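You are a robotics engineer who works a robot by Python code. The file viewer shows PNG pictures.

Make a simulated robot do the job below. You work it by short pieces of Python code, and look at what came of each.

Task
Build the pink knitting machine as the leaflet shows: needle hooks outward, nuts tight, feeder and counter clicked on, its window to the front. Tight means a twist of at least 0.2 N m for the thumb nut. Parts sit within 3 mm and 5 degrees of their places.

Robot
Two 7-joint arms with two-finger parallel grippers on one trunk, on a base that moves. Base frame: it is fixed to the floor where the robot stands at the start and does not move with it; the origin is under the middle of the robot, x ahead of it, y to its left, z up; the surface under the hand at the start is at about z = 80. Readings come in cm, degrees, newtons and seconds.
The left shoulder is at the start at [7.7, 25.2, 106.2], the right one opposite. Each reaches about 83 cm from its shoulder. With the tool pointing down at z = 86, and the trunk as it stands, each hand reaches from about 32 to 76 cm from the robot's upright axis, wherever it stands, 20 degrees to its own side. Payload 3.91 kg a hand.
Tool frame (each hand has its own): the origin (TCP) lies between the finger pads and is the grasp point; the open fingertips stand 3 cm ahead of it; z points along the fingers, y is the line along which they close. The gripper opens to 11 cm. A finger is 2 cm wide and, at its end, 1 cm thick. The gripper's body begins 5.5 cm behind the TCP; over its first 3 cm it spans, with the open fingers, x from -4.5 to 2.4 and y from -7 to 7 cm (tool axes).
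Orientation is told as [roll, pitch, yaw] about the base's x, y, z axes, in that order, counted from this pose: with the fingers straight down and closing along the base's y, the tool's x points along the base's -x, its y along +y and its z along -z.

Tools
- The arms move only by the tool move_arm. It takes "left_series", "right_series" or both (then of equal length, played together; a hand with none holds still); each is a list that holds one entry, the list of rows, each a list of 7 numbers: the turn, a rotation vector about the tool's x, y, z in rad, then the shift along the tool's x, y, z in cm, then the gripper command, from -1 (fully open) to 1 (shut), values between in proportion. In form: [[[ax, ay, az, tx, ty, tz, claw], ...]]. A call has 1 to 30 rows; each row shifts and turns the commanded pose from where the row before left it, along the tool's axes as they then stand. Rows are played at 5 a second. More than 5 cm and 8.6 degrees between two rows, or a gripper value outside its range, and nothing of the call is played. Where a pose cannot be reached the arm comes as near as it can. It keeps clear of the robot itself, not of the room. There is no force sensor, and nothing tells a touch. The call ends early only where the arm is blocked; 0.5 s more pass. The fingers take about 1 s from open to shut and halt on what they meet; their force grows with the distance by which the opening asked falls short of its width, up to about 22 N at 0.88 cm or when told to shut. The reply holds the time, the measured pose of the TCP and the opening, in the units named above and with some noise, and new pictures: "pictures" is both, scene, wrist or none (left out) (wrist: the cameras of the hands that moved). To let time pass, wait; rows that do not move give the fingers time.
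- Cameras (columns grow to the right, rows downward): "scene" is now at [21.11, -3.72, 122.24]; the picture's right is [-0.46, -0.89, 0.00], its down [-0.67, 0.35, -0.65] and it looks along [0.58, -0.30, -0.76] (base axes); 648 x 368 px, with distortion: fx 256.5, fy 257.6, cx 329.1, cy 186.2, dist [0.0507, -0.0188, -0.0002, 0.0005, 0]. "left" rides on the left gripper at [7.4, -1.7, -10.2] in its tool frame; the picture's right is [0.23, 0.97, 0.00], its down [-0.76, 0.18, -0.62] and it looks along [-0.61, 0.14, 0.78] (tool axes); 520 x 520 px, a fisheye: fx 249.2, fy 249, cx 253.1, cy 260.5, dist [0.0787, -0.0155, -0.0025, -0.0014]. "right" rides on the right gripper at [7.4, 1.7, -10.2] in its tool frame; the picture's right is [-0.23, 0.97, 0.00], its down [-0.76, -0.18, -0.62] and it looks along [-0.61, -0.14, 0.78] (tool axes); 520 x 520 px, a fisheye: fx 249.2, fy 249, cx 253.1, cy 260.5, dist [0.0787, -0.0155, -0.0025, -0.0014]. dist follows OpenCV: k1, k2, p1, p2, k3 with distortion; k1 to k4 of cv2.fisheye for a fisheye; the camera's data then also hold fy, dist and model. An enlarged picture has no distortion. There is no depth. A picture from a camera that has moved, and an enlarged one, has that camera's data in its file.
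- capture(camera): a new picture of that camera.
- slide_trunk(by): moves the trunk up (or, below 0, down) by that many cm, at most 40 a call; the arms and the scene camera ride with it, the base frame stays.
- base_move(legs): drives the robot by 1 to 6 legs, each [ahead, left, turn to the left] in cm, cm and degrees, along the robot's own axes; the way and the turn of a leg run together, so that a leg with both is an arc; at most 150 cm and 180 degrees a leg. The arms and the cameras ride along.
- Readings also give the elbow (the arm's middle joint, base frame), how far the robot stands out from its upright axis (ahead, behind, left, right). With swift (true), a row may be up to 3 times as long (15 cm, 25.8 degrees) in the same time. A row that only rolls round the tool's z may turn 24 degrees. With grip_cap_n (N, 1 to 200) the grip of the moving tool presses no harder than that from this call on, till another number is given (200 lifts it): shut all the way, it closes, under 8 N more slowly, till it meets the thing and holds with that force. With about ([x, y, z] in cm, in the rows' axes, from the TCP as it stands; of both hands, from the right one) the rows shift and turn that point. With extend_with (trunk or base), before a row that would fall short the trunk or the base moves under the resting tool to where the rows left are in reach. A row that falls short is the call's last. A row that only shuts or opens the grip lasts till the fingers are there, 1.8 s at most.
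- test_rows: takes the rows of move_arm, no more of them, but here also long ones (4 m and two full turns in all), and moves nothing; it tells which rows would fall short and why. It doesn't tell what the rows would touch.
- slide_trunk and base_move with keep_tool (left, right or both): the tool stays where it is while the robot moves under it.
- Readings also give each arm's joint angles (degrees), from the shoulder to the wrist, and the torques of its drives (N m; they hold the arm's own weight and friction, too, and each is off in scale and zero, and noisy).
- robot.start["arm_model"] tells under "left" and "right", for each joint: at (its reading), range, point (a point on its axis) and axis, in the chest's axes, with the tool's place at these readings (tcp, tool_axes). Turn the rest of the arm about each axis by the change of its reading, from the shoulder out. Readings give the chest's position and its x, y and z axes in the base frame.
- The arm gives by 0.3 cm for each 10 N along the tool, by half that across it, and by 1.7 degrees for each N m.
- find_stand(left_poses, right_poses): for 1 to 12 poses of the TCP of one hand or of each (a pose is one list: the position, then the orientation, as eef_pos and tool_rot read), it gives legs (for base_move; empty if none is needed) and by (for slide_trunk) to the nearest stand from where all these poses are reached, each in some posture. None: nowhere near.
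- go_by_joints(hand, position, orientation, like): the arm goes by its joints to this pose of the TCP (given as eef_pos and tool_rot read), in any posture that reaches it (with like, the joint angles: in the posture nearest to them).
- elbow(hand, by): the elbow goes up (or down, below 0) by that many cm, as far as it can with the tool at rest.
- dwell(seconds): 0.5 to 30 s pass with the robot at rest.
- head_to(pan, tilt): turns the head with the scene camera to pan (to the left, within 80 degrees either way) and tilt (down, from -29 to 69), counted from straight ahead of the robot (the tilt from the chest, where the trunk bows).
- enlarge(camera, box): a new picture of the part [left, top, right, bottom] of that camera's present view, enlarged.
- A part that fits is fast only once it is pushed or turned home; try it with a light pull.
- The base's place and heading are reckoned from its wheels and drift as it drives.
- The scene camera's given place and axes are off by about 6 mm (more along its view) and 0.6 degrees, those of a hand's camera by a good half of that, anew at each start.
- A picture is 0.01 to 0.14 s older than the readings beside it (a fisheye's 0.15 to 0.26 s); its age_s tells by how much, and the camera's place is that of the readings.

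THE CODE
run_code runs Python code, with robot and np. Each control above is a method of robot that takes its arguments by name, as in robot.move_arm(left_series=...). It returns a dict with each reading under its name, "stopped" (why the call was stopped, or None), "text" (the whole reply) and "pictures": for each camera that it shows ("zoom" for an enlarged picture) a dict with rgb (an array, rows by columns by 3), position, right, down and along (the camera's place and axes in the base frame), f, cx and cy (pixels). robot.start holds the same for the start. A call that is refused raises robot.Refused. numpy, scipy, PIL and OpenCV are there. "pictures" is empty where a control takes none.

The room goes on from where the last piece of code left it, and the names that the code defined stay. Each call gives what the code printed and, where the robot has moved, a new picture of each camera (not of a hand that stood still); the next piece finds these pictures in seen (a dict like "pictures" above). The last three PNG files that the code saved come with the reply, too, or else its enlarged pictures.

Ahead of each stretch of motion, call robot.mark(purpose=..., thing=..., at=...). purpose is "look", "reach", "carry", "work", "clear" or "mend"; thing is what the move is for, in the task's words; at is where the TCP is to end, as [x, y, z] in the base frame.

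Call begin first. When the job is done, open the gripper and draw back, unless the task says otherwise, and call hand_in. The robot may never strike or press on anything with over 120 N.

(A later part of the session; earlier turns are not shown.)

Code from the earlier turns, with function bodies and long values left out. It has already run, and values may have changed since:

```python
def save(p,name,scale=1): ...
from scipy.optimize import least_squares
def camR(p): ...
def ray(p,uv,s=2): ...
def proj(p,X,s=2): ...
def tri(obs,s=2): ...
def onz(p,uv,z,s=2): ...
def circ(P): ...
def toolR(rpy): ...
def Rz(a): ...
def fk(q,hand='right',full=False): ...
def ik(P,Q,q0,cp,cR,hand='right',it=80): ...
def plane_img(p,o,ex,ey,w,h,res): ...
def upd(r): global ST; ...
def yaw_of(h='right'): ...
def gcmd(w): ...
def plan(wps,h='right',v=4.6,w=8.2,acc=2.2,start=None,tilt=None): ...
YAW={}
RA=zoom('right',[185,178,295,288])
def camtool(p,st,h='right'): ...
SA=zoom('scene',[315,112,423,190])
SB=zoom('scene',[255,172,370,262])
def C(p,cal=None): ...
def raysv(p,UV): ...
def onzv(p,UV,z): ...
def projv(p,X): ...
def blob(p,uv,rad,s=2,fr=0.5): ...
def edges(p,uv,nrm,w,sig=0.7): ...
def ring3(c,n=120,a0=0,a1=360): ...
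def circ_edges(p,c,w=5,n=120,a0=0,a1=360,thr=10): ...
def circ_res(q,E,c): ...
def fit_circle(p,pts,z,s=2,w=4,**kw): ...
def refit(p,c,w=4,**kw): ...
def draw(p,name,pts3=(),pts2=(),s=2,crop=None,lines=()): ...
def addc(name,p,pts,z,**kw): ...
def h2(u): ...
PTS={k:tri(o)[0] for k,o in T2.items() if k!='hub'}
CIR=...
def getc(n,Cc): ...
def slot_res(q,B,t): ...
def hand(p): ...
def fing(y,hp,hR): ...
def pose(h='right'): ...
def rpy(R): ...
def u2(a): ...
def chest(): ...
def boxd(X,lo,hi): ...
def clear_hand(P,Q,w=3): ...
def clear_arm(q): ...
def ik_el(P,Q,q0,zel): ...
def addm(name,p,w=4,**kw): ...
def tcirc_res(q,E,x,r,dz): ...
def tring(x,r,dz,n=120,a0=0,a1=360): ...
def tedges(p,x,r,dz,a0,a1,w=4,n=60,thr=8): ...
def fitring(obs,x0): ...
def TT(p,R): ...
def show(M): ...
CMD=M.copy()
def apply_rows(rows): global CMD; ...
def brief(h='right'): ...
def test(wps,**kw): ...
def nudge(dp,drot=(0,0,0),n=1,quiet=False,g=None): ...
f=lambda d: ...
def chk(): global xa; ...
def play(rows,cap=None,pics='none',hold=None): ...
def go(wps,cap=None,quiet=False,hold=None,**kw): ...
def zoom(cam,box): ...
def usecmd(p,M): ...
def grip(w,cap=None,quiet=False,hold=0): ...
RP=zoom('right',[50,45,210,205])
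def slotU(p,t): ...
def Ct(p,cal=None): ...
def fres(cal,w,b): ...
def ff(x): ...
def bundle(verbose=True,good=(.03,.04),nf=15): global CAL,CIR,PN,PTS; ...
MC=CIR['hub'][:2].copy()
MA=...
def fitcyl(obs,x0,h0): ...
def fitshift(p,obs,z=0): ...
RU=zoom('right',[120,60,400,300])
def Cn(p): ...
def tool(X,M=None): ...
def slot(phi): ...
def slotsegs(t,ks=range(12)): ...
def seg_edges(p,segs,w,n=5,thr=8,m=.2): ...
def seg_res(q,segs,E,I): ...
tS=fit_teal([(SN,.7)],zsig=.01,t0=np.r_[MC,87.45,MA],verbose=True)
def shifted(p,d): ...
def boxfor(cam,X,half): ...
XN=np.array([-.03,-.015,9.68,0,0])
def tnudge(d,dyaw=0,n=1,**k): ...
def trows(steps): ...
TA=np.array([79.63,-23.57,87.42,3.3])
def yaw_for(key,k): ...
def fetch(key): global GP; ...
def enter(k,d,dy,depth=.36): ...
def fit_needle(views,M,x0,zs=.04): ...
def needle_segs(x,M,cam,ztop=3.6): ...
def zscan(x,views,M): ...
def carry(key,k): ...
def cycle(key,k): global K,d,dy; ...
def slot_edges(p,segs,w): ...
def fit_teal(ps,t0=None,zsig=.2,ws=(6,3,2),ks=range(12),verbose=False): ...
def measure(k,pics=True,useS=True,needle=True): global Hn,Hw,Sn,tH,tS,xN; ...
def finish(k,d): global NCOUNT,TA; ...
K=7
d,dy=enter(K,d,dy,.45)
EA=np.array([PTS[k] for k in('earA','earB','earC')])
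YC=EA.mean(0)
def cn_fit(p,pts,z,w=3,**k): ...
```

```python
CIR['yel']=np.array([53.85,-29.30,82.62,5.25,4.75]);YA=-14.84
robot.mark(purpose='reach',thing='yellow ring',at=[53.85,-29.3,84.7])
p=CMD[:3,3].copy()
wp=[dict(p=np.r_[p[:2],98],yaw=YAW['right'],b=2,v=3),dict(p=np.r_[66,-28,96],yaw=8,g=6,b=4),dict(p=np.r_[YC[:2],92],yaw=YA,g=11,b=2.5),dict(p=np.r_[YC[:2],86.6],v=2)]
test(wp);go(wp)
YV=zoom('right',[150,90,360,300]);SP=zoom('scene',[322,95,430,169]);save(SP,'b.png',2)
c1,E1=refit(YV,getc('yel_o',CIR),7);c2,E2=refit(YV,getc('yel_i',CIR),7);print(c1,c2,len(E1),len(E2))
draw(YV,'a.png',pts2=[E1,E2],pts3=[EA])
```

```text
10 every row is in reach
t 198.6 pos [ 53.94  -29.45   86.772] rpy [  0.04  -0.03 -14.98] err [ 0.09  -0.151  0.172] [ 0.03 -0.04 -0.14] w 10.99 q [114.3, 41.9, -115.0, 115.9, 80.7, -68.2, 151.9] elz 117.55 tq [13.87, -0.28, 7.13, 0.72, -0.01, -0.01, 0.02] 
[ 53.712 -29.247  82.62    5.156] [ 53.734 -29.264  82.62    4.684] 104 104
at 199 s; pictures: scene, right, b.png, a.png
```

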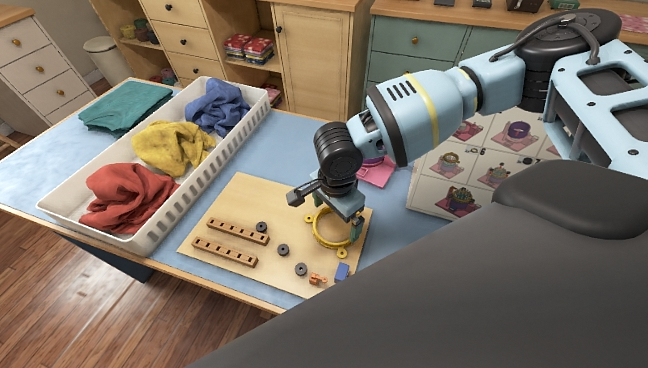

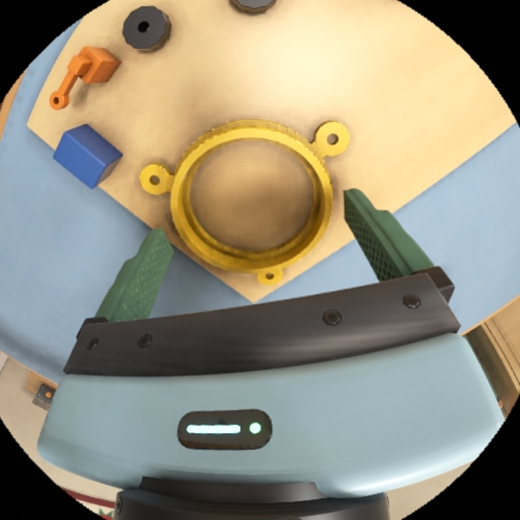

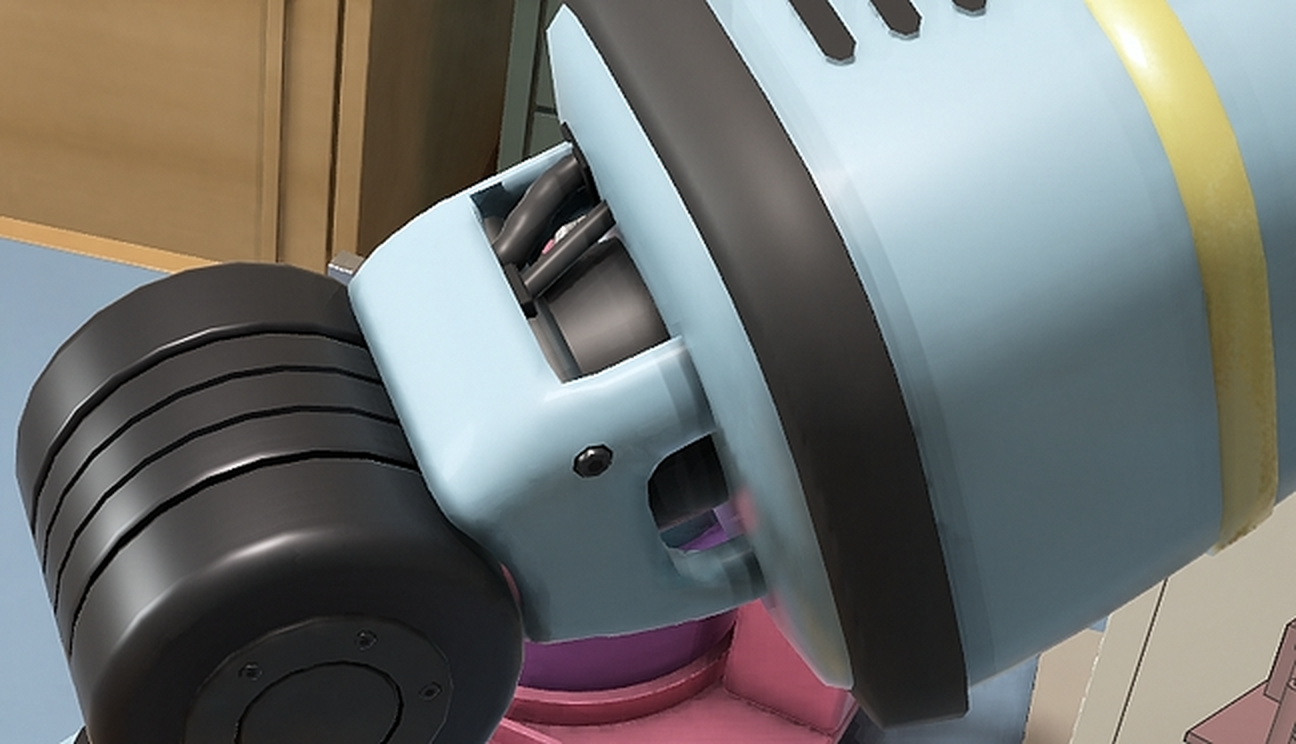

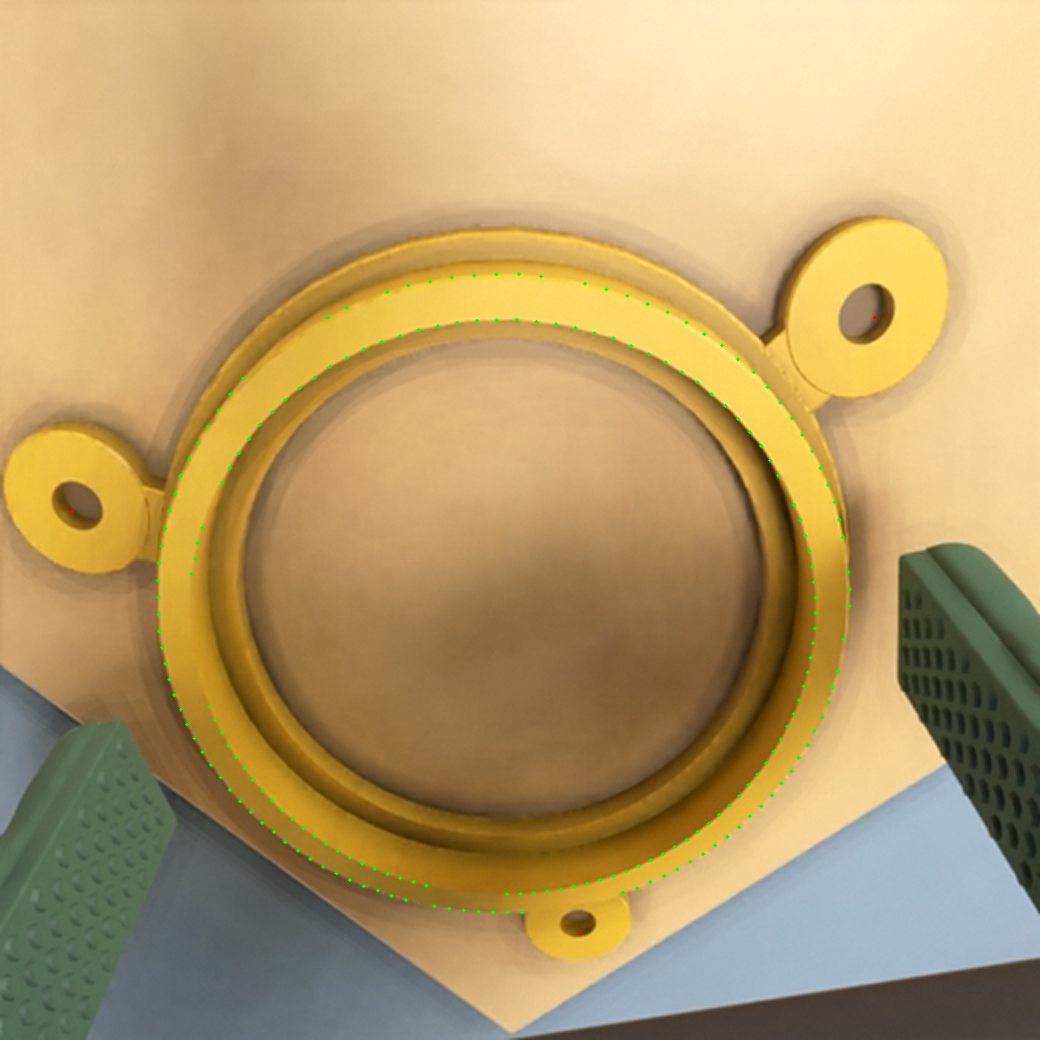

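```python
YRo,YRi,YRe,YHt=5.24,4.745,6.782,1.18
def fit_yel(p,x0,holes=(),w=7,tilt=False):
    x=np.array(x0,float)
    for ww in(w,3):
        xx=np.r_[x[:3],x[4:6],0]
        Eo=tedges(p,xx,YRo,0,0,360,ww,120);Ei=tedges(p,xx,YRi,0,0,360,ww,120);q=C(p)
        def f(x):
            xx=np.r_[x[:3],x[4:6],0];R=[tcirc_res(q,Eo,xx,YRo,0),tcirc_res(q,Ei,xx,YRi,0),x[4:6]/(1. if tilt else .01),[(x[3]-x0[3])*.05]]
            for a,u in holes:R.append(3*(projv(q,tring(xx,YRe,-YHt,1,x[3]+a,x[3]+a+1))[0]-u))
            return np.concatenate(R)
        s=least_squares(f,x,loss='cauchy',f_scale=.7);x=s.x
    return x,np.median(abs(s.fun)),s.fun[-2*len(holes):]/3
xy,m,rr=fit_yel(YV,[53.82,-29.3,82.4,YA,0,0],[(0,h2((577,924))),(120,h2((867,313))),(240,h2((77,505)))]);print(xy,m,rr,tool(xy[:3]))
NV=zoom('right',[35,0,190,155]);save(NV,'a.png',2)
NV2=zoom('right',[40,105,140,205]);save(NV2,'b.png',1.5)
```

```text
[ 53.822 -29.306  82.411 -14.762  -0.001   0.   ] 0.2915551941812782 [ 0.771  0.288  0.782 -0.976 -1.255 -0.05 ] [ 0.026 -0.014  4.189]
at 199 s; pictures: a.png, b.png
```

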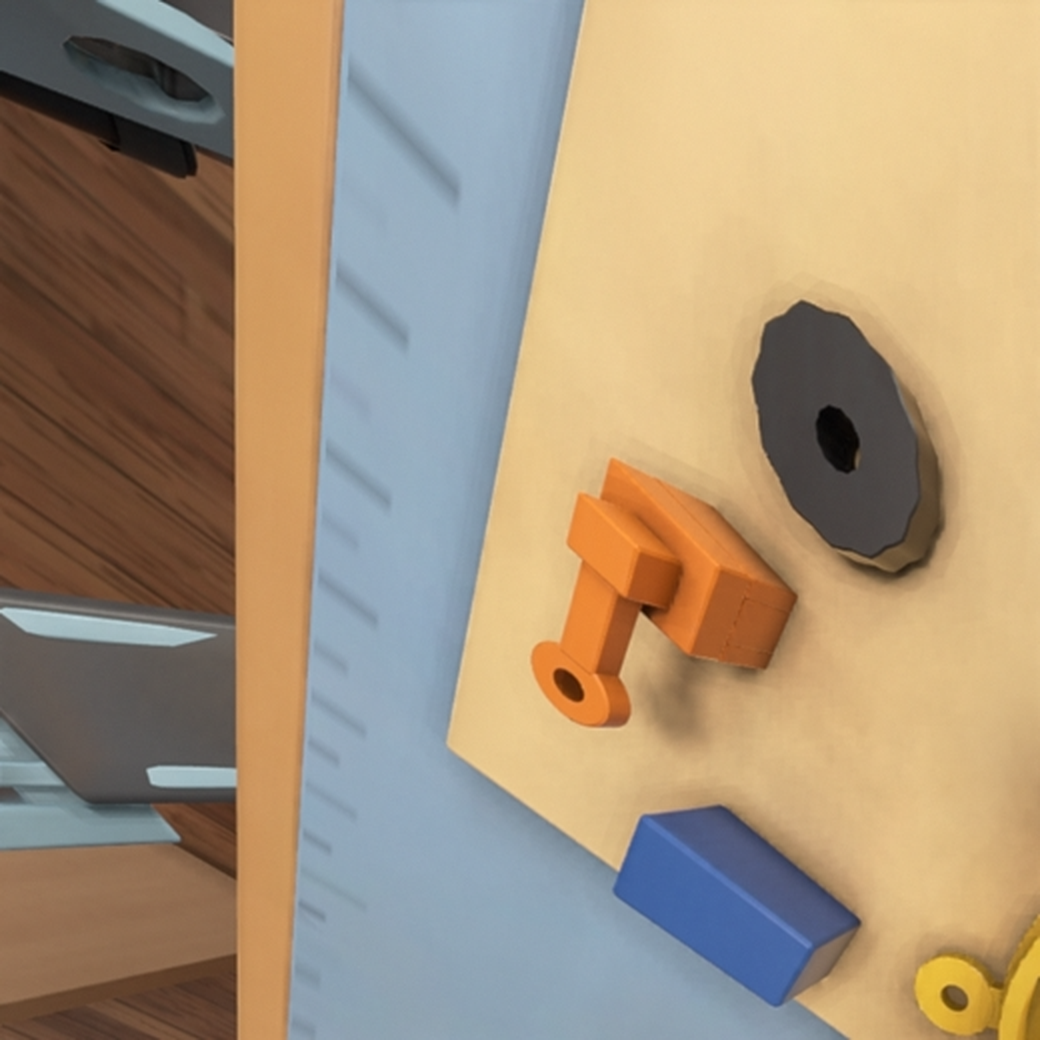

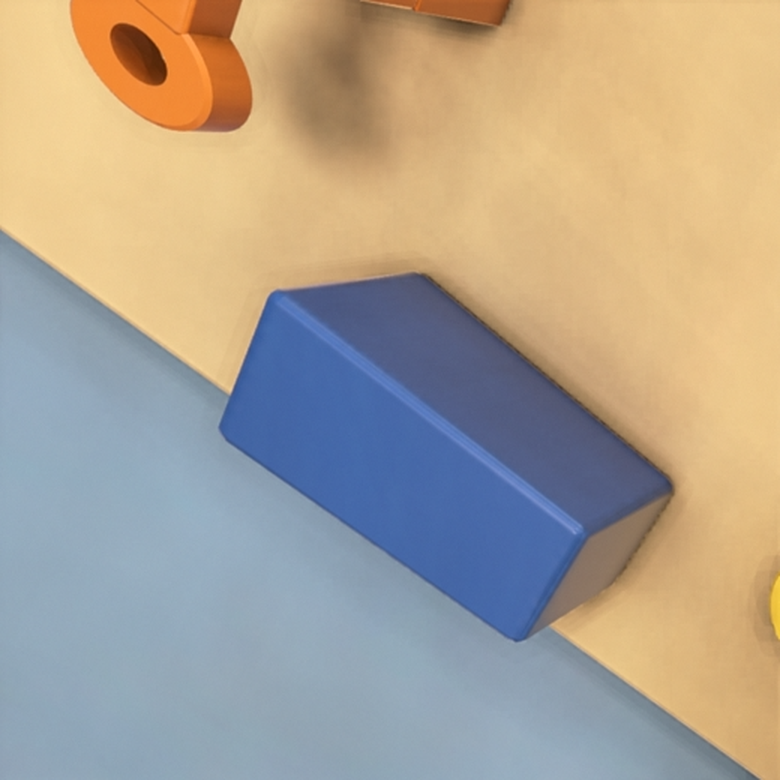

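```python
go([dict(p=np.r_[xy[:2],CMD[2,3]-2.14],yaw=xy[3],v=1)],hold=0,quiet=True)
grip(0)
robot.mark(purpose='carry',thing='yellow ring',at=[79.65,-23.4,91.2])
p=CMD[:3,3].copy()
wp=[dict(p=np.r_[p[:2]+[.5,0],98.5],yaw=YAW['right'],b=4,v=3.5),dict(p=np.r_[79.62,-23.42,98],yaw=30+MA,b=1),dict(p=np.r_[79.62,-23.42,96.0],v=1.5)]
test(wp);go(wp)
YW=zoom('right',[135,85,375,310]);SQ=zoom('scene',[318,90,426,172]);save(YW,'a.png',2);save(SQ,'b.png',2)
```

```text
t 200.6 pos [ 53.989 -29.547  84.584] rpy [  0.01   0.04 -14.93] err [ 0.168 -0.241  0.124] [ 0.02  0.04 -0.17] w 10.51 q [113.0, 40.8, -116.9, 114.4, 78.7, -65.8, 152.4] elz 116.67 tq [14.01, 0.01, 6.92, 0.7, -0.03, 0.03, 0.04] 
12 every row is in reach
t 203.7 pos [ 79.642 -23.378  96.01 ] rpy [ 0.09  0.13 33.4 ] err [0.022 0.042 0.01 ] [0.01 0.16 0.04] w 10.51 q [119.3, 46.6, -107.4, 70.6, 98.8, -80.0, 50.7] elz 120.25 tq [17.06, -1.86, 7.27, -0.72, -0.01, -0.03, 0.06]
at 204 s; pictures: scene, right, a.png, b.png
```

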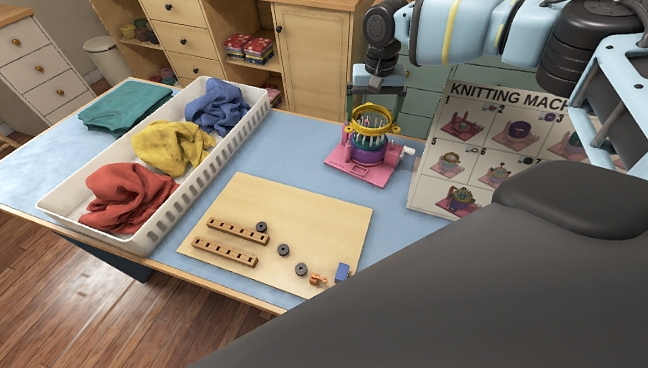

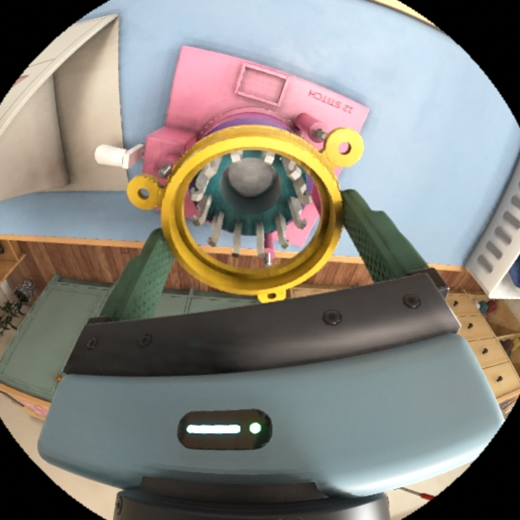

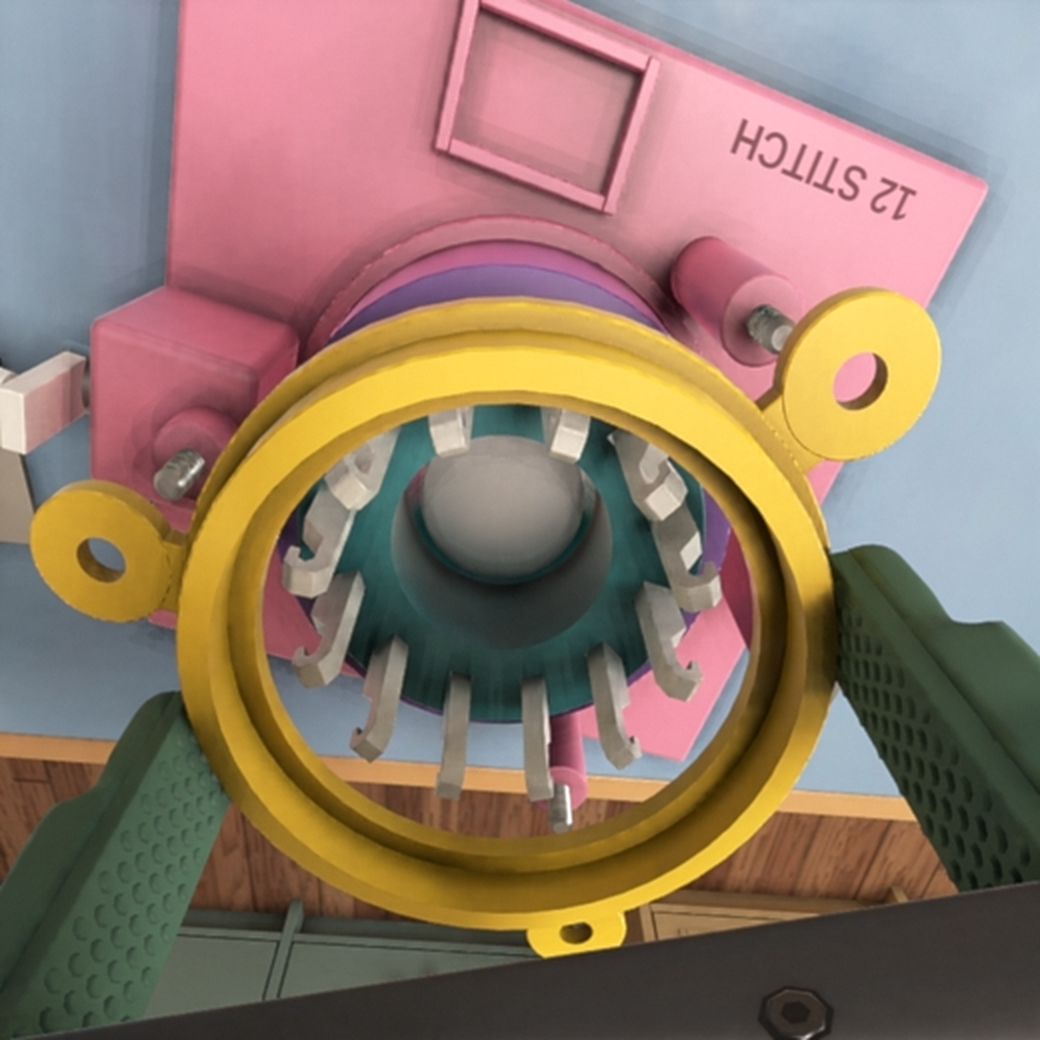

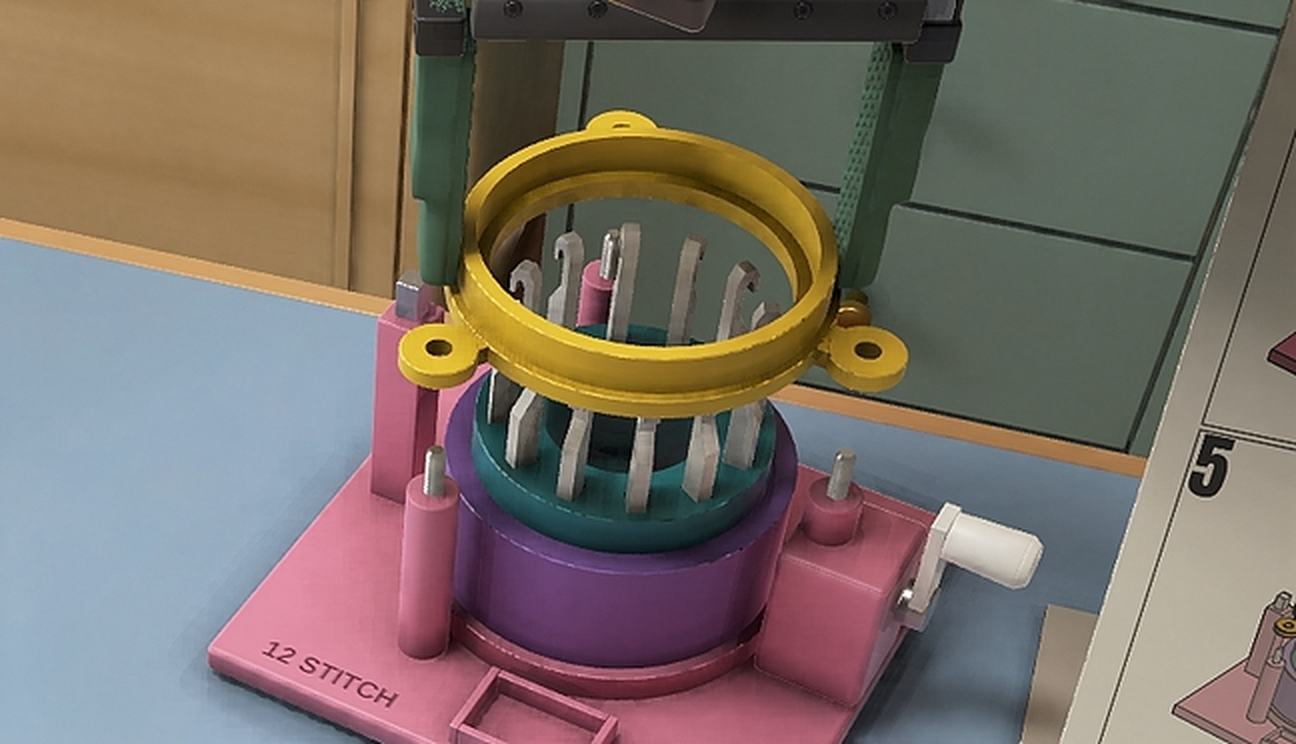

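```python
def mach(X):return (np.array(X)-np.r_[MC,0])@Rz(MA)
so_RU=[(448,127),(659,218),(601,388),(413,318)];so_SA=[(608,604),(474,551),(520,487),(653,540)];so_RA=[(650,276),(753,378),(678,444),(575,352)]
for a,b,c in zip(so_RU,so_SA,so_RA):
    X,e_=tri([(Cn(RU),a),(Cn(SA),b),(Cn(RA),c)]);print(mach(X),e_)
for a in [(459,163),(640,234),(592,370),(431,308)]+so_RU:print(mach(onz(Cn(RU),a,82.1)))
print(mach(onz(Cn(RU),(825,545),89.07)),mach(onz(Cn(RU),(106,706),89.07)),[mach(PTS[k]) for k in('st1','st2','st3','peg','FL','FR','BL')])
```

```text
[-9.284 -3.534 82.112] [0.089 0.062 0.129]
[-9.254  0.639 81.985] [0.037 0.04  0.009]
[-6.407  0.647 82.045] [0.041 0.035 0.007]
[-6.425 -3.498 82.191] [0.069 0.069 0.116]
[-8.821 -3.261 82.1  ]
[-8.913  0.336 82.1  ]
[-6.638  0.289 82.1  ]
[-6.634 -3.239 82.1  ]
[-9.205 -3.573 82.1  ]
[-9.228  0.585 82.1  ]
[-6.398  0.598 82.1  ]
[-6.369 -3.551 82.1  ]
[-5.876  3.396 89.07 ] [ 0.029 -6.841 89.07 ] [array([-5.878,  3.4  , 89.07 ]), array([ 5.889,  3.405, 89.067]), array([ 0.001, -6.79 , 89.063]), array([-0.104,  7.31 , 89.769]), array([-9.458,  9.064, 81.159]), array([-9.528, -9.235, 81.16 ]), array([ 7.8  ,  9.064, 81.158])]
at 204 s; pictures: none, as the robot has not moved
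```

```python
MP={'st1':np.array([-5.88,3.395,89.07]),'st2':np.array([5.88,3.395,89.07]),'st3':np.array([0,-6.79,89.07]),'FL':np.array([-9.46,9.06,81.16]),'peg':np.array([0,7.31,89.77])}
def m2w(m,X):return np.array(X)@Rz(m[3]).T+m[:3]
def rect(x0,x1,y0,y1,z):
    c=[np.array(v) for v in((x0,y0,z),(x1,y0,z),(x1,y1,z),(x0,y1,z))];return [(c[i],c[(i+1)%4]) for i in range(4)]
SOCK=rect(-9.22,-6.39,-3.56,.6,82.1)+rect(-8.9,-6.67,-3.25,.31,82.1)
def fit_mach(p,pts=(),m0=None,circs=(),w=5,segs=None):
    m=np.array(m0 if m0 is not None else np.r_[MC,0,MA]);q=C(p);mm=m.copy();segs=SOCK if segs is None else segs
    for ww in(w,3,2):
        sg=lambda m:[(m2w(m,a),m2w(m,b)) for a,b in segs]
        E,I=seg_edges(p,sg(m),ww,n=8,thr=5) if len(segs) else (np.zeros((0,2)),[])
        cE=[circ_edges(p,np.r_[m2w(m,c[:3]),c[3]],ww,c[6],c[4],c[5],thr=5) for c in circs]
        def f(m):
            R=[seg_res(q,sg(m),E,I)] if len(E) else []
            R+=[circ_res(q,e,np.r_[m2w(m,c[:3]),c[3]]) for e,c in zip(cE,circs) if len(e)]
            R+=[(projv(q,m2w(m,MP[k]))[0]-u)*wt for k,u,wt in pts];R.append([(m[2]-mm[2])/.4,(m[3]-mm[3])/.5])
            return np.concatenate(R)
        s=least_squares(f,m,loss='soft_l1',f_scale=.5);m=s.x
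    print('mach',m,'med',round(np.median(abs(s.fun)),2),'pts',[(projv(q,m2w(m,MP[k]))[0]-u).round(1).tolist() for k,u,wt in pts]);return m
m=fit_mach(YW,[('st3',h2((168,486)),2),('st2',h2((563,826)),2),('FL',h2((986,187)),1)],circs=[(0,0,82.213,5.835,185,245,30),(0,0,84.006,2.1,-60,130,40)])
xy,md,rr=fit_yel(YW,[79.62,-23.42,93.95,30+MA,0,0],[(0,h2((577,933))),(120,h2((861,381))),(240,h2((101,558)))],tilt=True);print(xy,md,rr)
print('studs - ring',m[:2]-tring(np.r_[xy[:3],xy[4:6],0],0,-1.65,1)[0][:2],m[3]+30-xy[3],'ring bottom above',xy[2]-1.65-m[2])
```

```text
mach [ 79.845 -23.462  -0.318   3.212] med 0.3 pts [[1.2, -0.7], [-1.4, -1.5], [-0.4, 0.7]]
[ 79.615 -23.39   94.009  33.483  -0.155  -0.068] 0.283532969969458 [ 0.009  0.228  0.241 -1.389 -1.475  1.297]
studs - ring [ 0.228 -0.068] -0.270731085687018 ring bottom above 92.67737556814222
at 204 s; pictures: none, as the robot has not moved
```

```python
def fit_mach_fixz(p,pts,circs,z=0):
    m=fit_mach(p,pts,circs=circs,w=3);q=C(p);c=m2w(m,[0,0,85.]);dd=c-q['position'];m[:3]+=dd*(z-m[2])/dd[2];return m
ms=fit_mach_fixz(SQ,[('st3',h2((845,455)),2),('st1',h2((436,450)),2),('FL',h2((209,652)),1)],[(0,0,82.213,5.835,160,250,30),(-.02,.035,86.214,5.368,130,290,60)]);print(ms)
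xs,md,rr=fit_yel(SQ,[79.62,-23.42,94.2,30+MA,0,0],[(120,h2((438,347))),(240,h2((869,350)))],w=4);print(xs,md,rr)
o1=C(YW)['position']-m[:3];d1=m2w(np.r_[0,0,0,0],[0,0,0])+ (np.r_[m[:2],88]-C(YW)['position'])
# ring relative to base along the hand ray (unknown depth a) must meet the scene ray
dH=np.r_[m[:2],85+m[2]]-C(YW)['position'];dH/=dH[2]
dS=xs[:3]-C(SQ)['position'];dS/=dS[2]
A=np.c_[dH,-dS];sol=np.linalg.lstsq(A,(xs[:3]-ms[:3])-(xy[:3]-m[:3]),rcond=None)[0]
rel=xy[:3]-m[:3]+dH*sol[0];print('ring - base',rel,sol,'miss',A@sol-((xs[:3]-ms[:3])-(xy[:3]-m[:3])))
```

```text
mach [ 79.416 -23.512   0.245   2.552] med 0.3 pts [[0.7, 0.5], [-1.3, -0.3], [-1.7, -3.7]]
[ 79.669 -23.404   0.      2.552]
[ 79.253 -23.434  94.277  33.602   0.      0.   ] 0.22517324910000192 [-0.09   0.862  0.05   0.017]
ring - base [-0.135  0.105 94.05 ] [-0.278 -0.227] miss [-0.006  0.013 -0.   ]
at 204 s; pictures: none, as the robot has not moved
```

```python
p=CMD[:3,3]+[.17,-.09,0]
go([dict(p=p-[0,0,.3],yaw=YAW['right']-.2,v=.5),dict(p=p-[0,0,3.0],v=.6)])
YW2=zoom('right',[135,85,375,310]);SQ2=zoom('scene',[322,105,430,185]);save(YW2,'a.png',2);save(SQ2,'b.png',2)
```

```text
t 205.6 pos [ 79.818 -23.479  93.118] rpy [ 0.08  0.07 33.28] err [0.028 0.031 0.118] [0.03 0.1  0.13] w 10.51 q [116.0, 46.3, -107.3, 69.6, 97.7, -77.2, 50.3] elz 118.43 tq [17.62, -0.07, 7.11, -0.65, 0.01, -0.05, 0.02]
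at 206 s; pictures: scene, right, a.png, b.png
```

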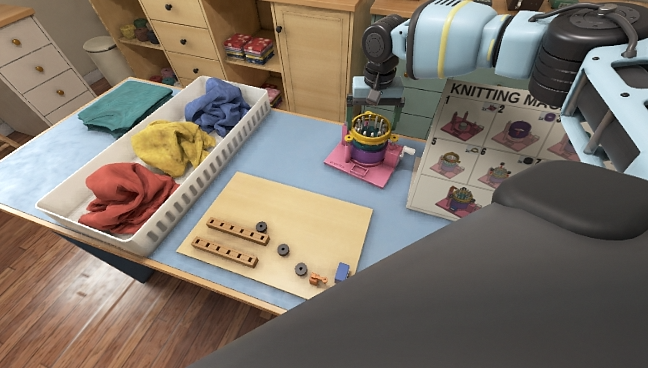

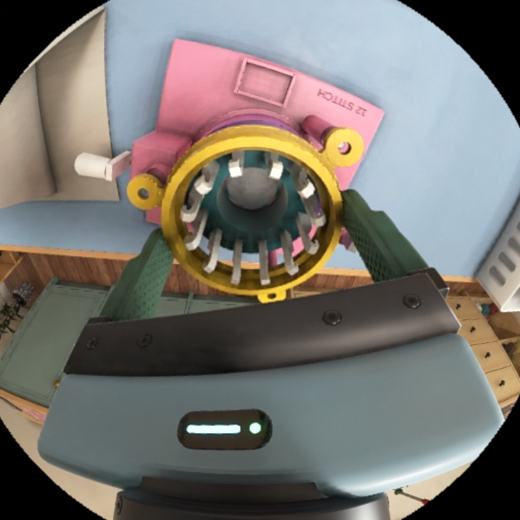

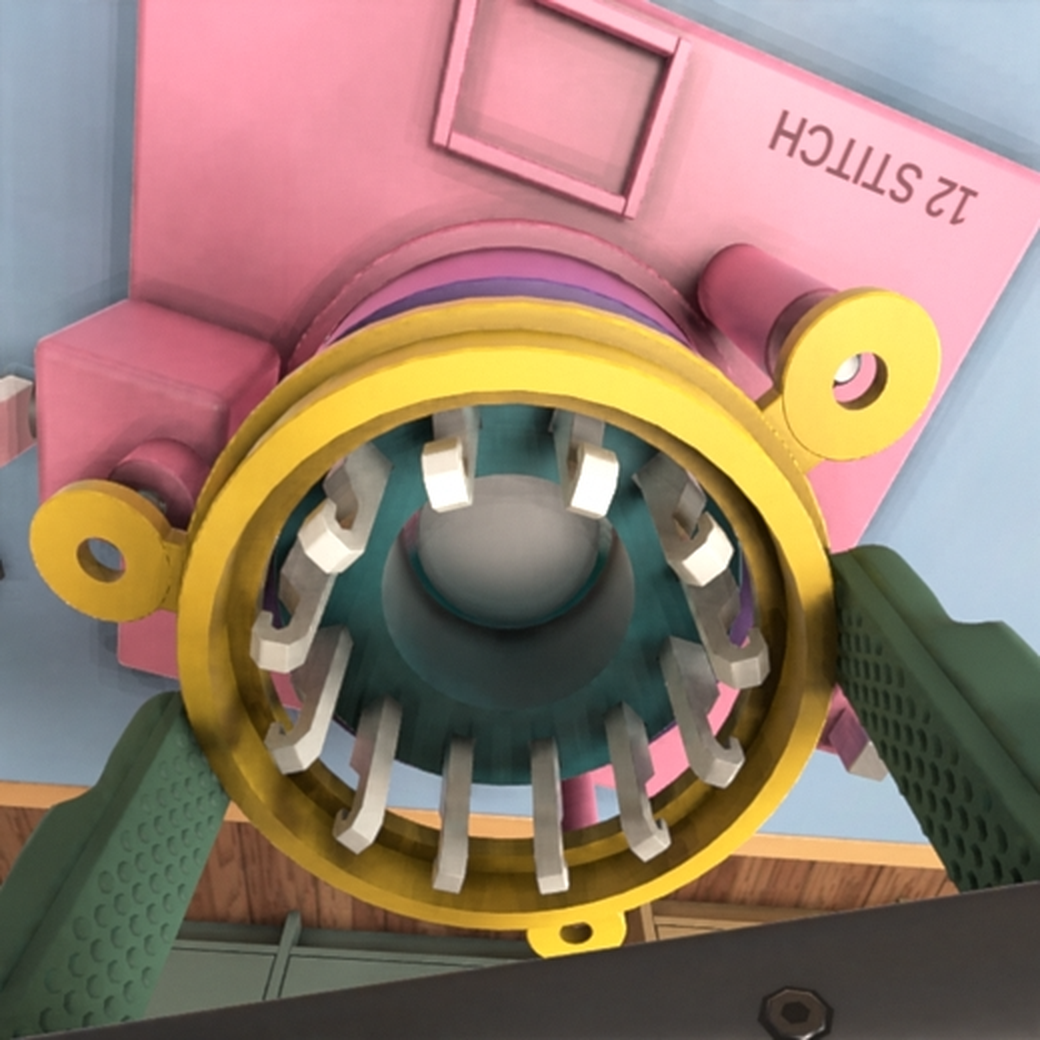

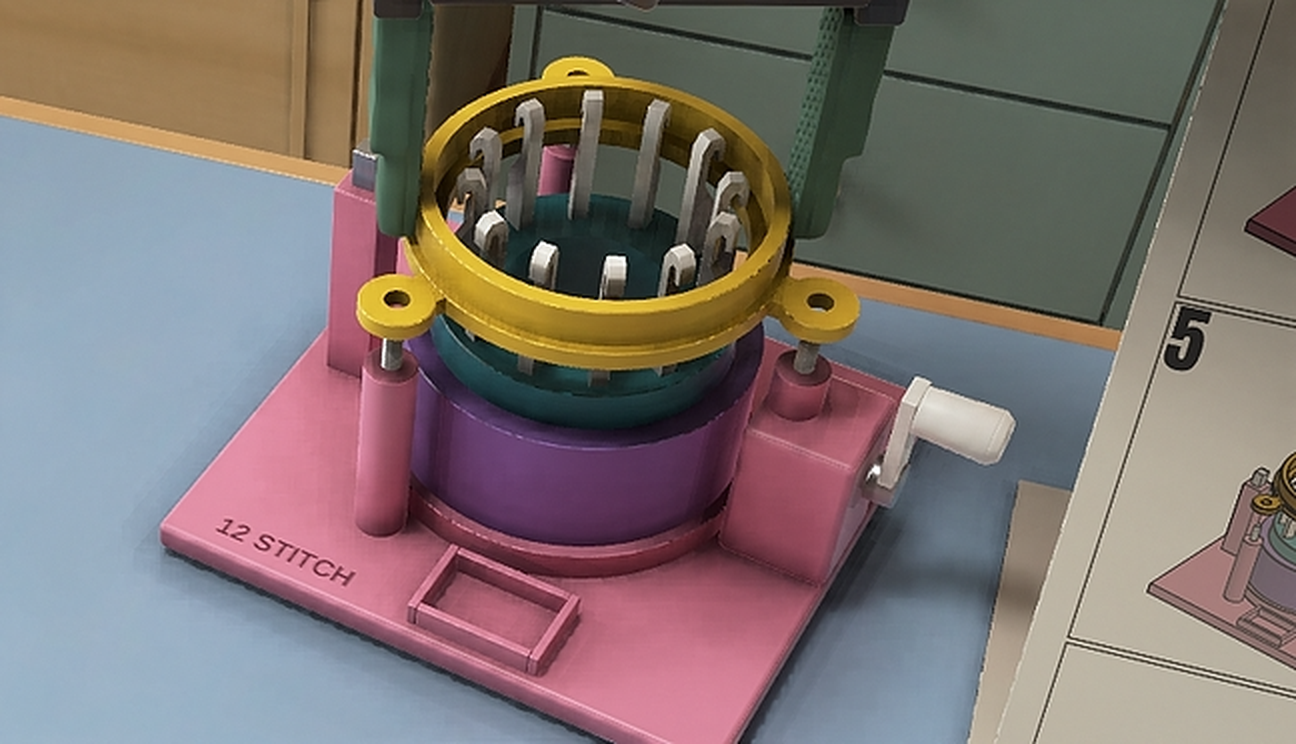

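```python
m=fit_mach(YW2,[('st1',h2((843,367)),2)],m0=np.r_[79.78,-23.45,-.15,MA],circs=[(0,0,82.213,5.835,180,250,30),(0,0,84.006,2.1,-60,130,40)])
xy,md,rr=fit_yel(YW2,[79.79,-23.49,91.0,30+MA,0,0],[(0,h2((577,933))),(120,h2((861,381))),(240,h2((101,558)))],tilt=True);print(xy,md,rr)
hb=lambda xy,a:tring(np.r_[xy[:3],xy[4:6],0],YRe,-1.65,1,xy[3]+a,xy[3]+a+1)[0]
for k,a in(('st2',0),('st1',120),('st3',240)):print(k,m2w(m,MP[k])-hb(xy,a))
q=C(SQ2);zz=xy[2]-m[2]-YHt
for k,uh,us in(('st1',(396,299),(391.5,366)),('st3',(820,301),(805,371))):
    print(k,'scene stud-hole',onz(q,us,87.5)[:2]-onz(q,uh,zz)[:2])
```

```text
mach [ 79.817 -23.474  -0.314   2.817] med 0.29 pts [[-1.2, -0.3]]
[ 79.785 -23.48   91.011  33.264  -0.116  -0.005] 0.2568023768233179 [-0.019  0.176  0.452 -1.305 -1.42   1.139]
st2 [ 0.067 -0.03  -0.598]
st1 [ 0.049  0.061 -0.599]
st3 [-0.02  -0.001 -0.619]
st1 scene stud-hole [0.16 0.08]
st3 scene stud-hole [ 0.097 -0.043]
at 206 s; pictures: none, as the robot has not moved
```

```python
p=CMD[:3,3]+[.05,.01,0]
go([dict(p=p-[0,0,.25],yaw=YAW['right']-.3,v=.3),dict(p=p-[0,0,1.1],v=.25)],hold=2)
save(zoom('scene',[322,105,430,185]),'b.png',2)
```

```text
t 207.1 pos [ 79.907 -23.514  91.996] rpy [ 0.08  0.17 33.  ] err [ 0.067 -0.014  0.096] [-0.02  0.18  0.15] w 10.51 q [114.7, 46.1, -107.2, 69.1, 97.4, -76.1, 50.4] elz 117.92 tq [17.32, 0.61, 6.94, -1.22, -0.09, -0.14, 0.05]
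at 207 s; pictures: scene, right, b.png
```

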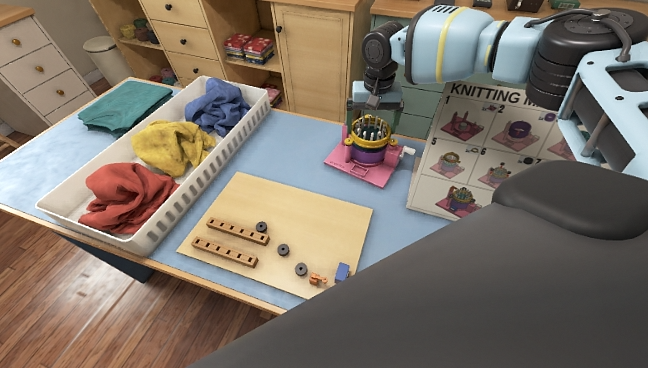

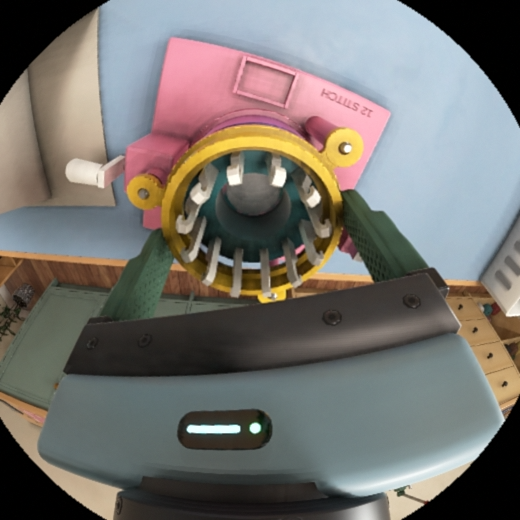

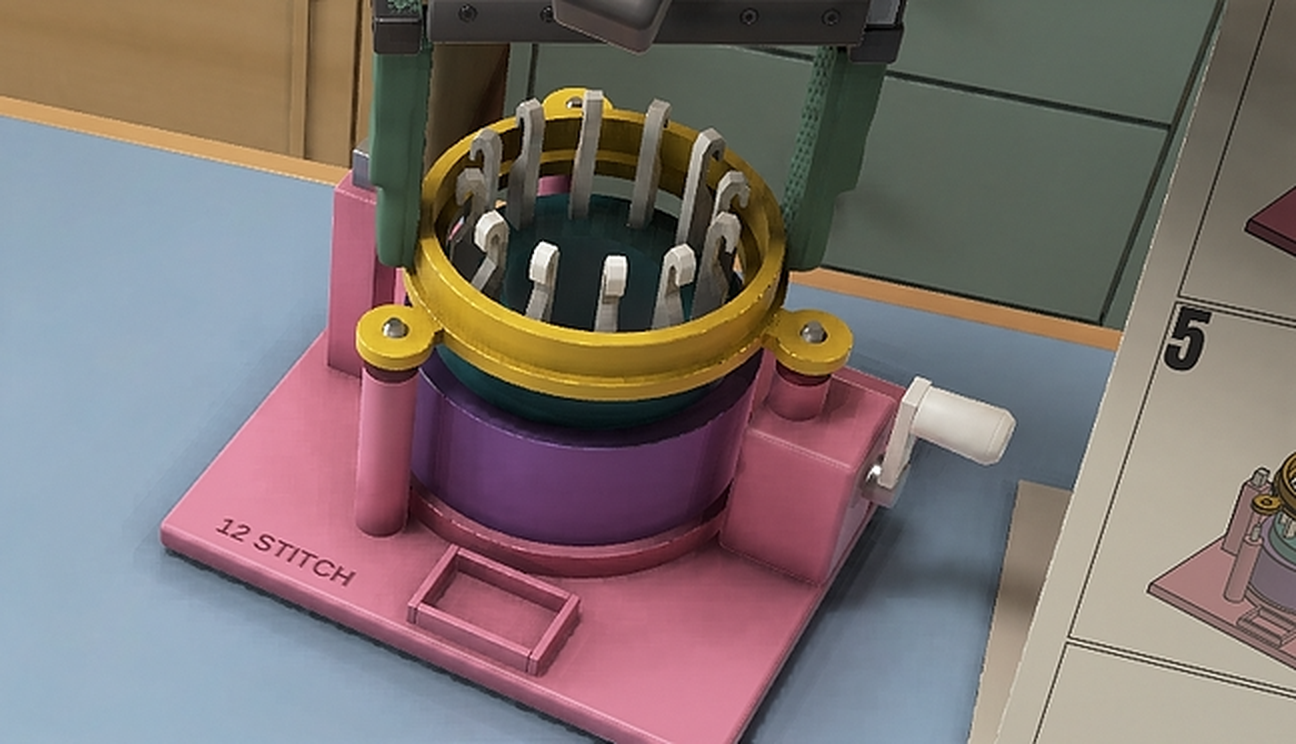

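```python
go([dict(dp=[0,0,-.92],yaw=YAW['right'],v=.4)],hold=0,quiet=True)
robot.mark(purpose='clear',thing='yellow ring',at=[float(v) for v in CMD[:3,3]+[0,0,5]])
grip(11,hold=2)
YW3=zoom('right',[135,85,375,310]);SQ3=zoom('scene',[322,105,430,185]);save(YW3,'a.png',2);save(SQ3,'b.png',2)
LV=zoom('right',[0,0,200,260]);save(LV,'c.png',2)
for k in('st3','st1','st2'):
    print(k,[(y,round(float(min(clear_hand(np.r_[PTS[k][:2],92.2],toolR([0,0,y]),3).values())),1)) for y in range(-90,271,15)])
```

```text
t 209.0 pos [ 79.811 -23.541  90.989] rpy [ 0.11 -0.02 33.01] err [-0.029 -0.041  0.009] [0.1  0.04 0.15] w 11.01 q [113.7, 45.9, -107.2, 68.8, 96.9, -75.3, 50.4] elz 117.49 tq [16.95, -0.83, 6.83, -0.64, -0.02, -0.05, 0.04] 
st3 [(-90, 2.7), (-75, 3.2), (-60, 2.1), (-45, 0.7), (-30, 0.2), (-15, 0.2), (0, 1.0), (15, 1.5), (30, 1.1), (45, 1.1), (60, 2.0), (75, 3.1), (90, 1.3), (105, -0.5), (120, -2.3), (135, -0.8), (150, 1.0), (165, 1.1), (180, 1.1), (195, 1.5), (210, 0.5), (225, 0.1), (240, 0.2), (255, 1.6), (270, 2.7)]
st1 [(-90, 13.0), (-75, 14.4), (-60, 13.7), (-45, 12.3), (-30, 11.4), (-15, 11.2), (0, 11.7), (15, 12.7), (30, 12.2), (45, 12.2), (60, 12.7), (75, 12.5), (90, 10.5), (105, 8.9), (120, 8.0), (135, 8.0), (150, 8.9), (165, 10.6), (180, 12.2), (195, 12.7), (210, 12.0), (225, 11.3), (240, 11.3), (255, 11.9), (270, 13.0)]
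st2 [(-90, 13.1), (-75, 12.1), (-60, 10.8), (-45, 10.1), (-30, 10.2), (-15, 11.1), (0, 11.4), (15, 11.0), (30, 11.2), (45, 11.3), (60, 9.2), (75, 7.5), (90, 6.6), (105, 6.6), (120, 7.7), (135, 9.4), (150, 11.0), (165, 11.2), (180, 11.4), (195, 10.6), (210, 10.0), (225, 10.4), (240, 11.5), (255, 12.8), (270, 13.1)]
at 209 s; pictures: scene, right, a.png, b.png, c.png
```

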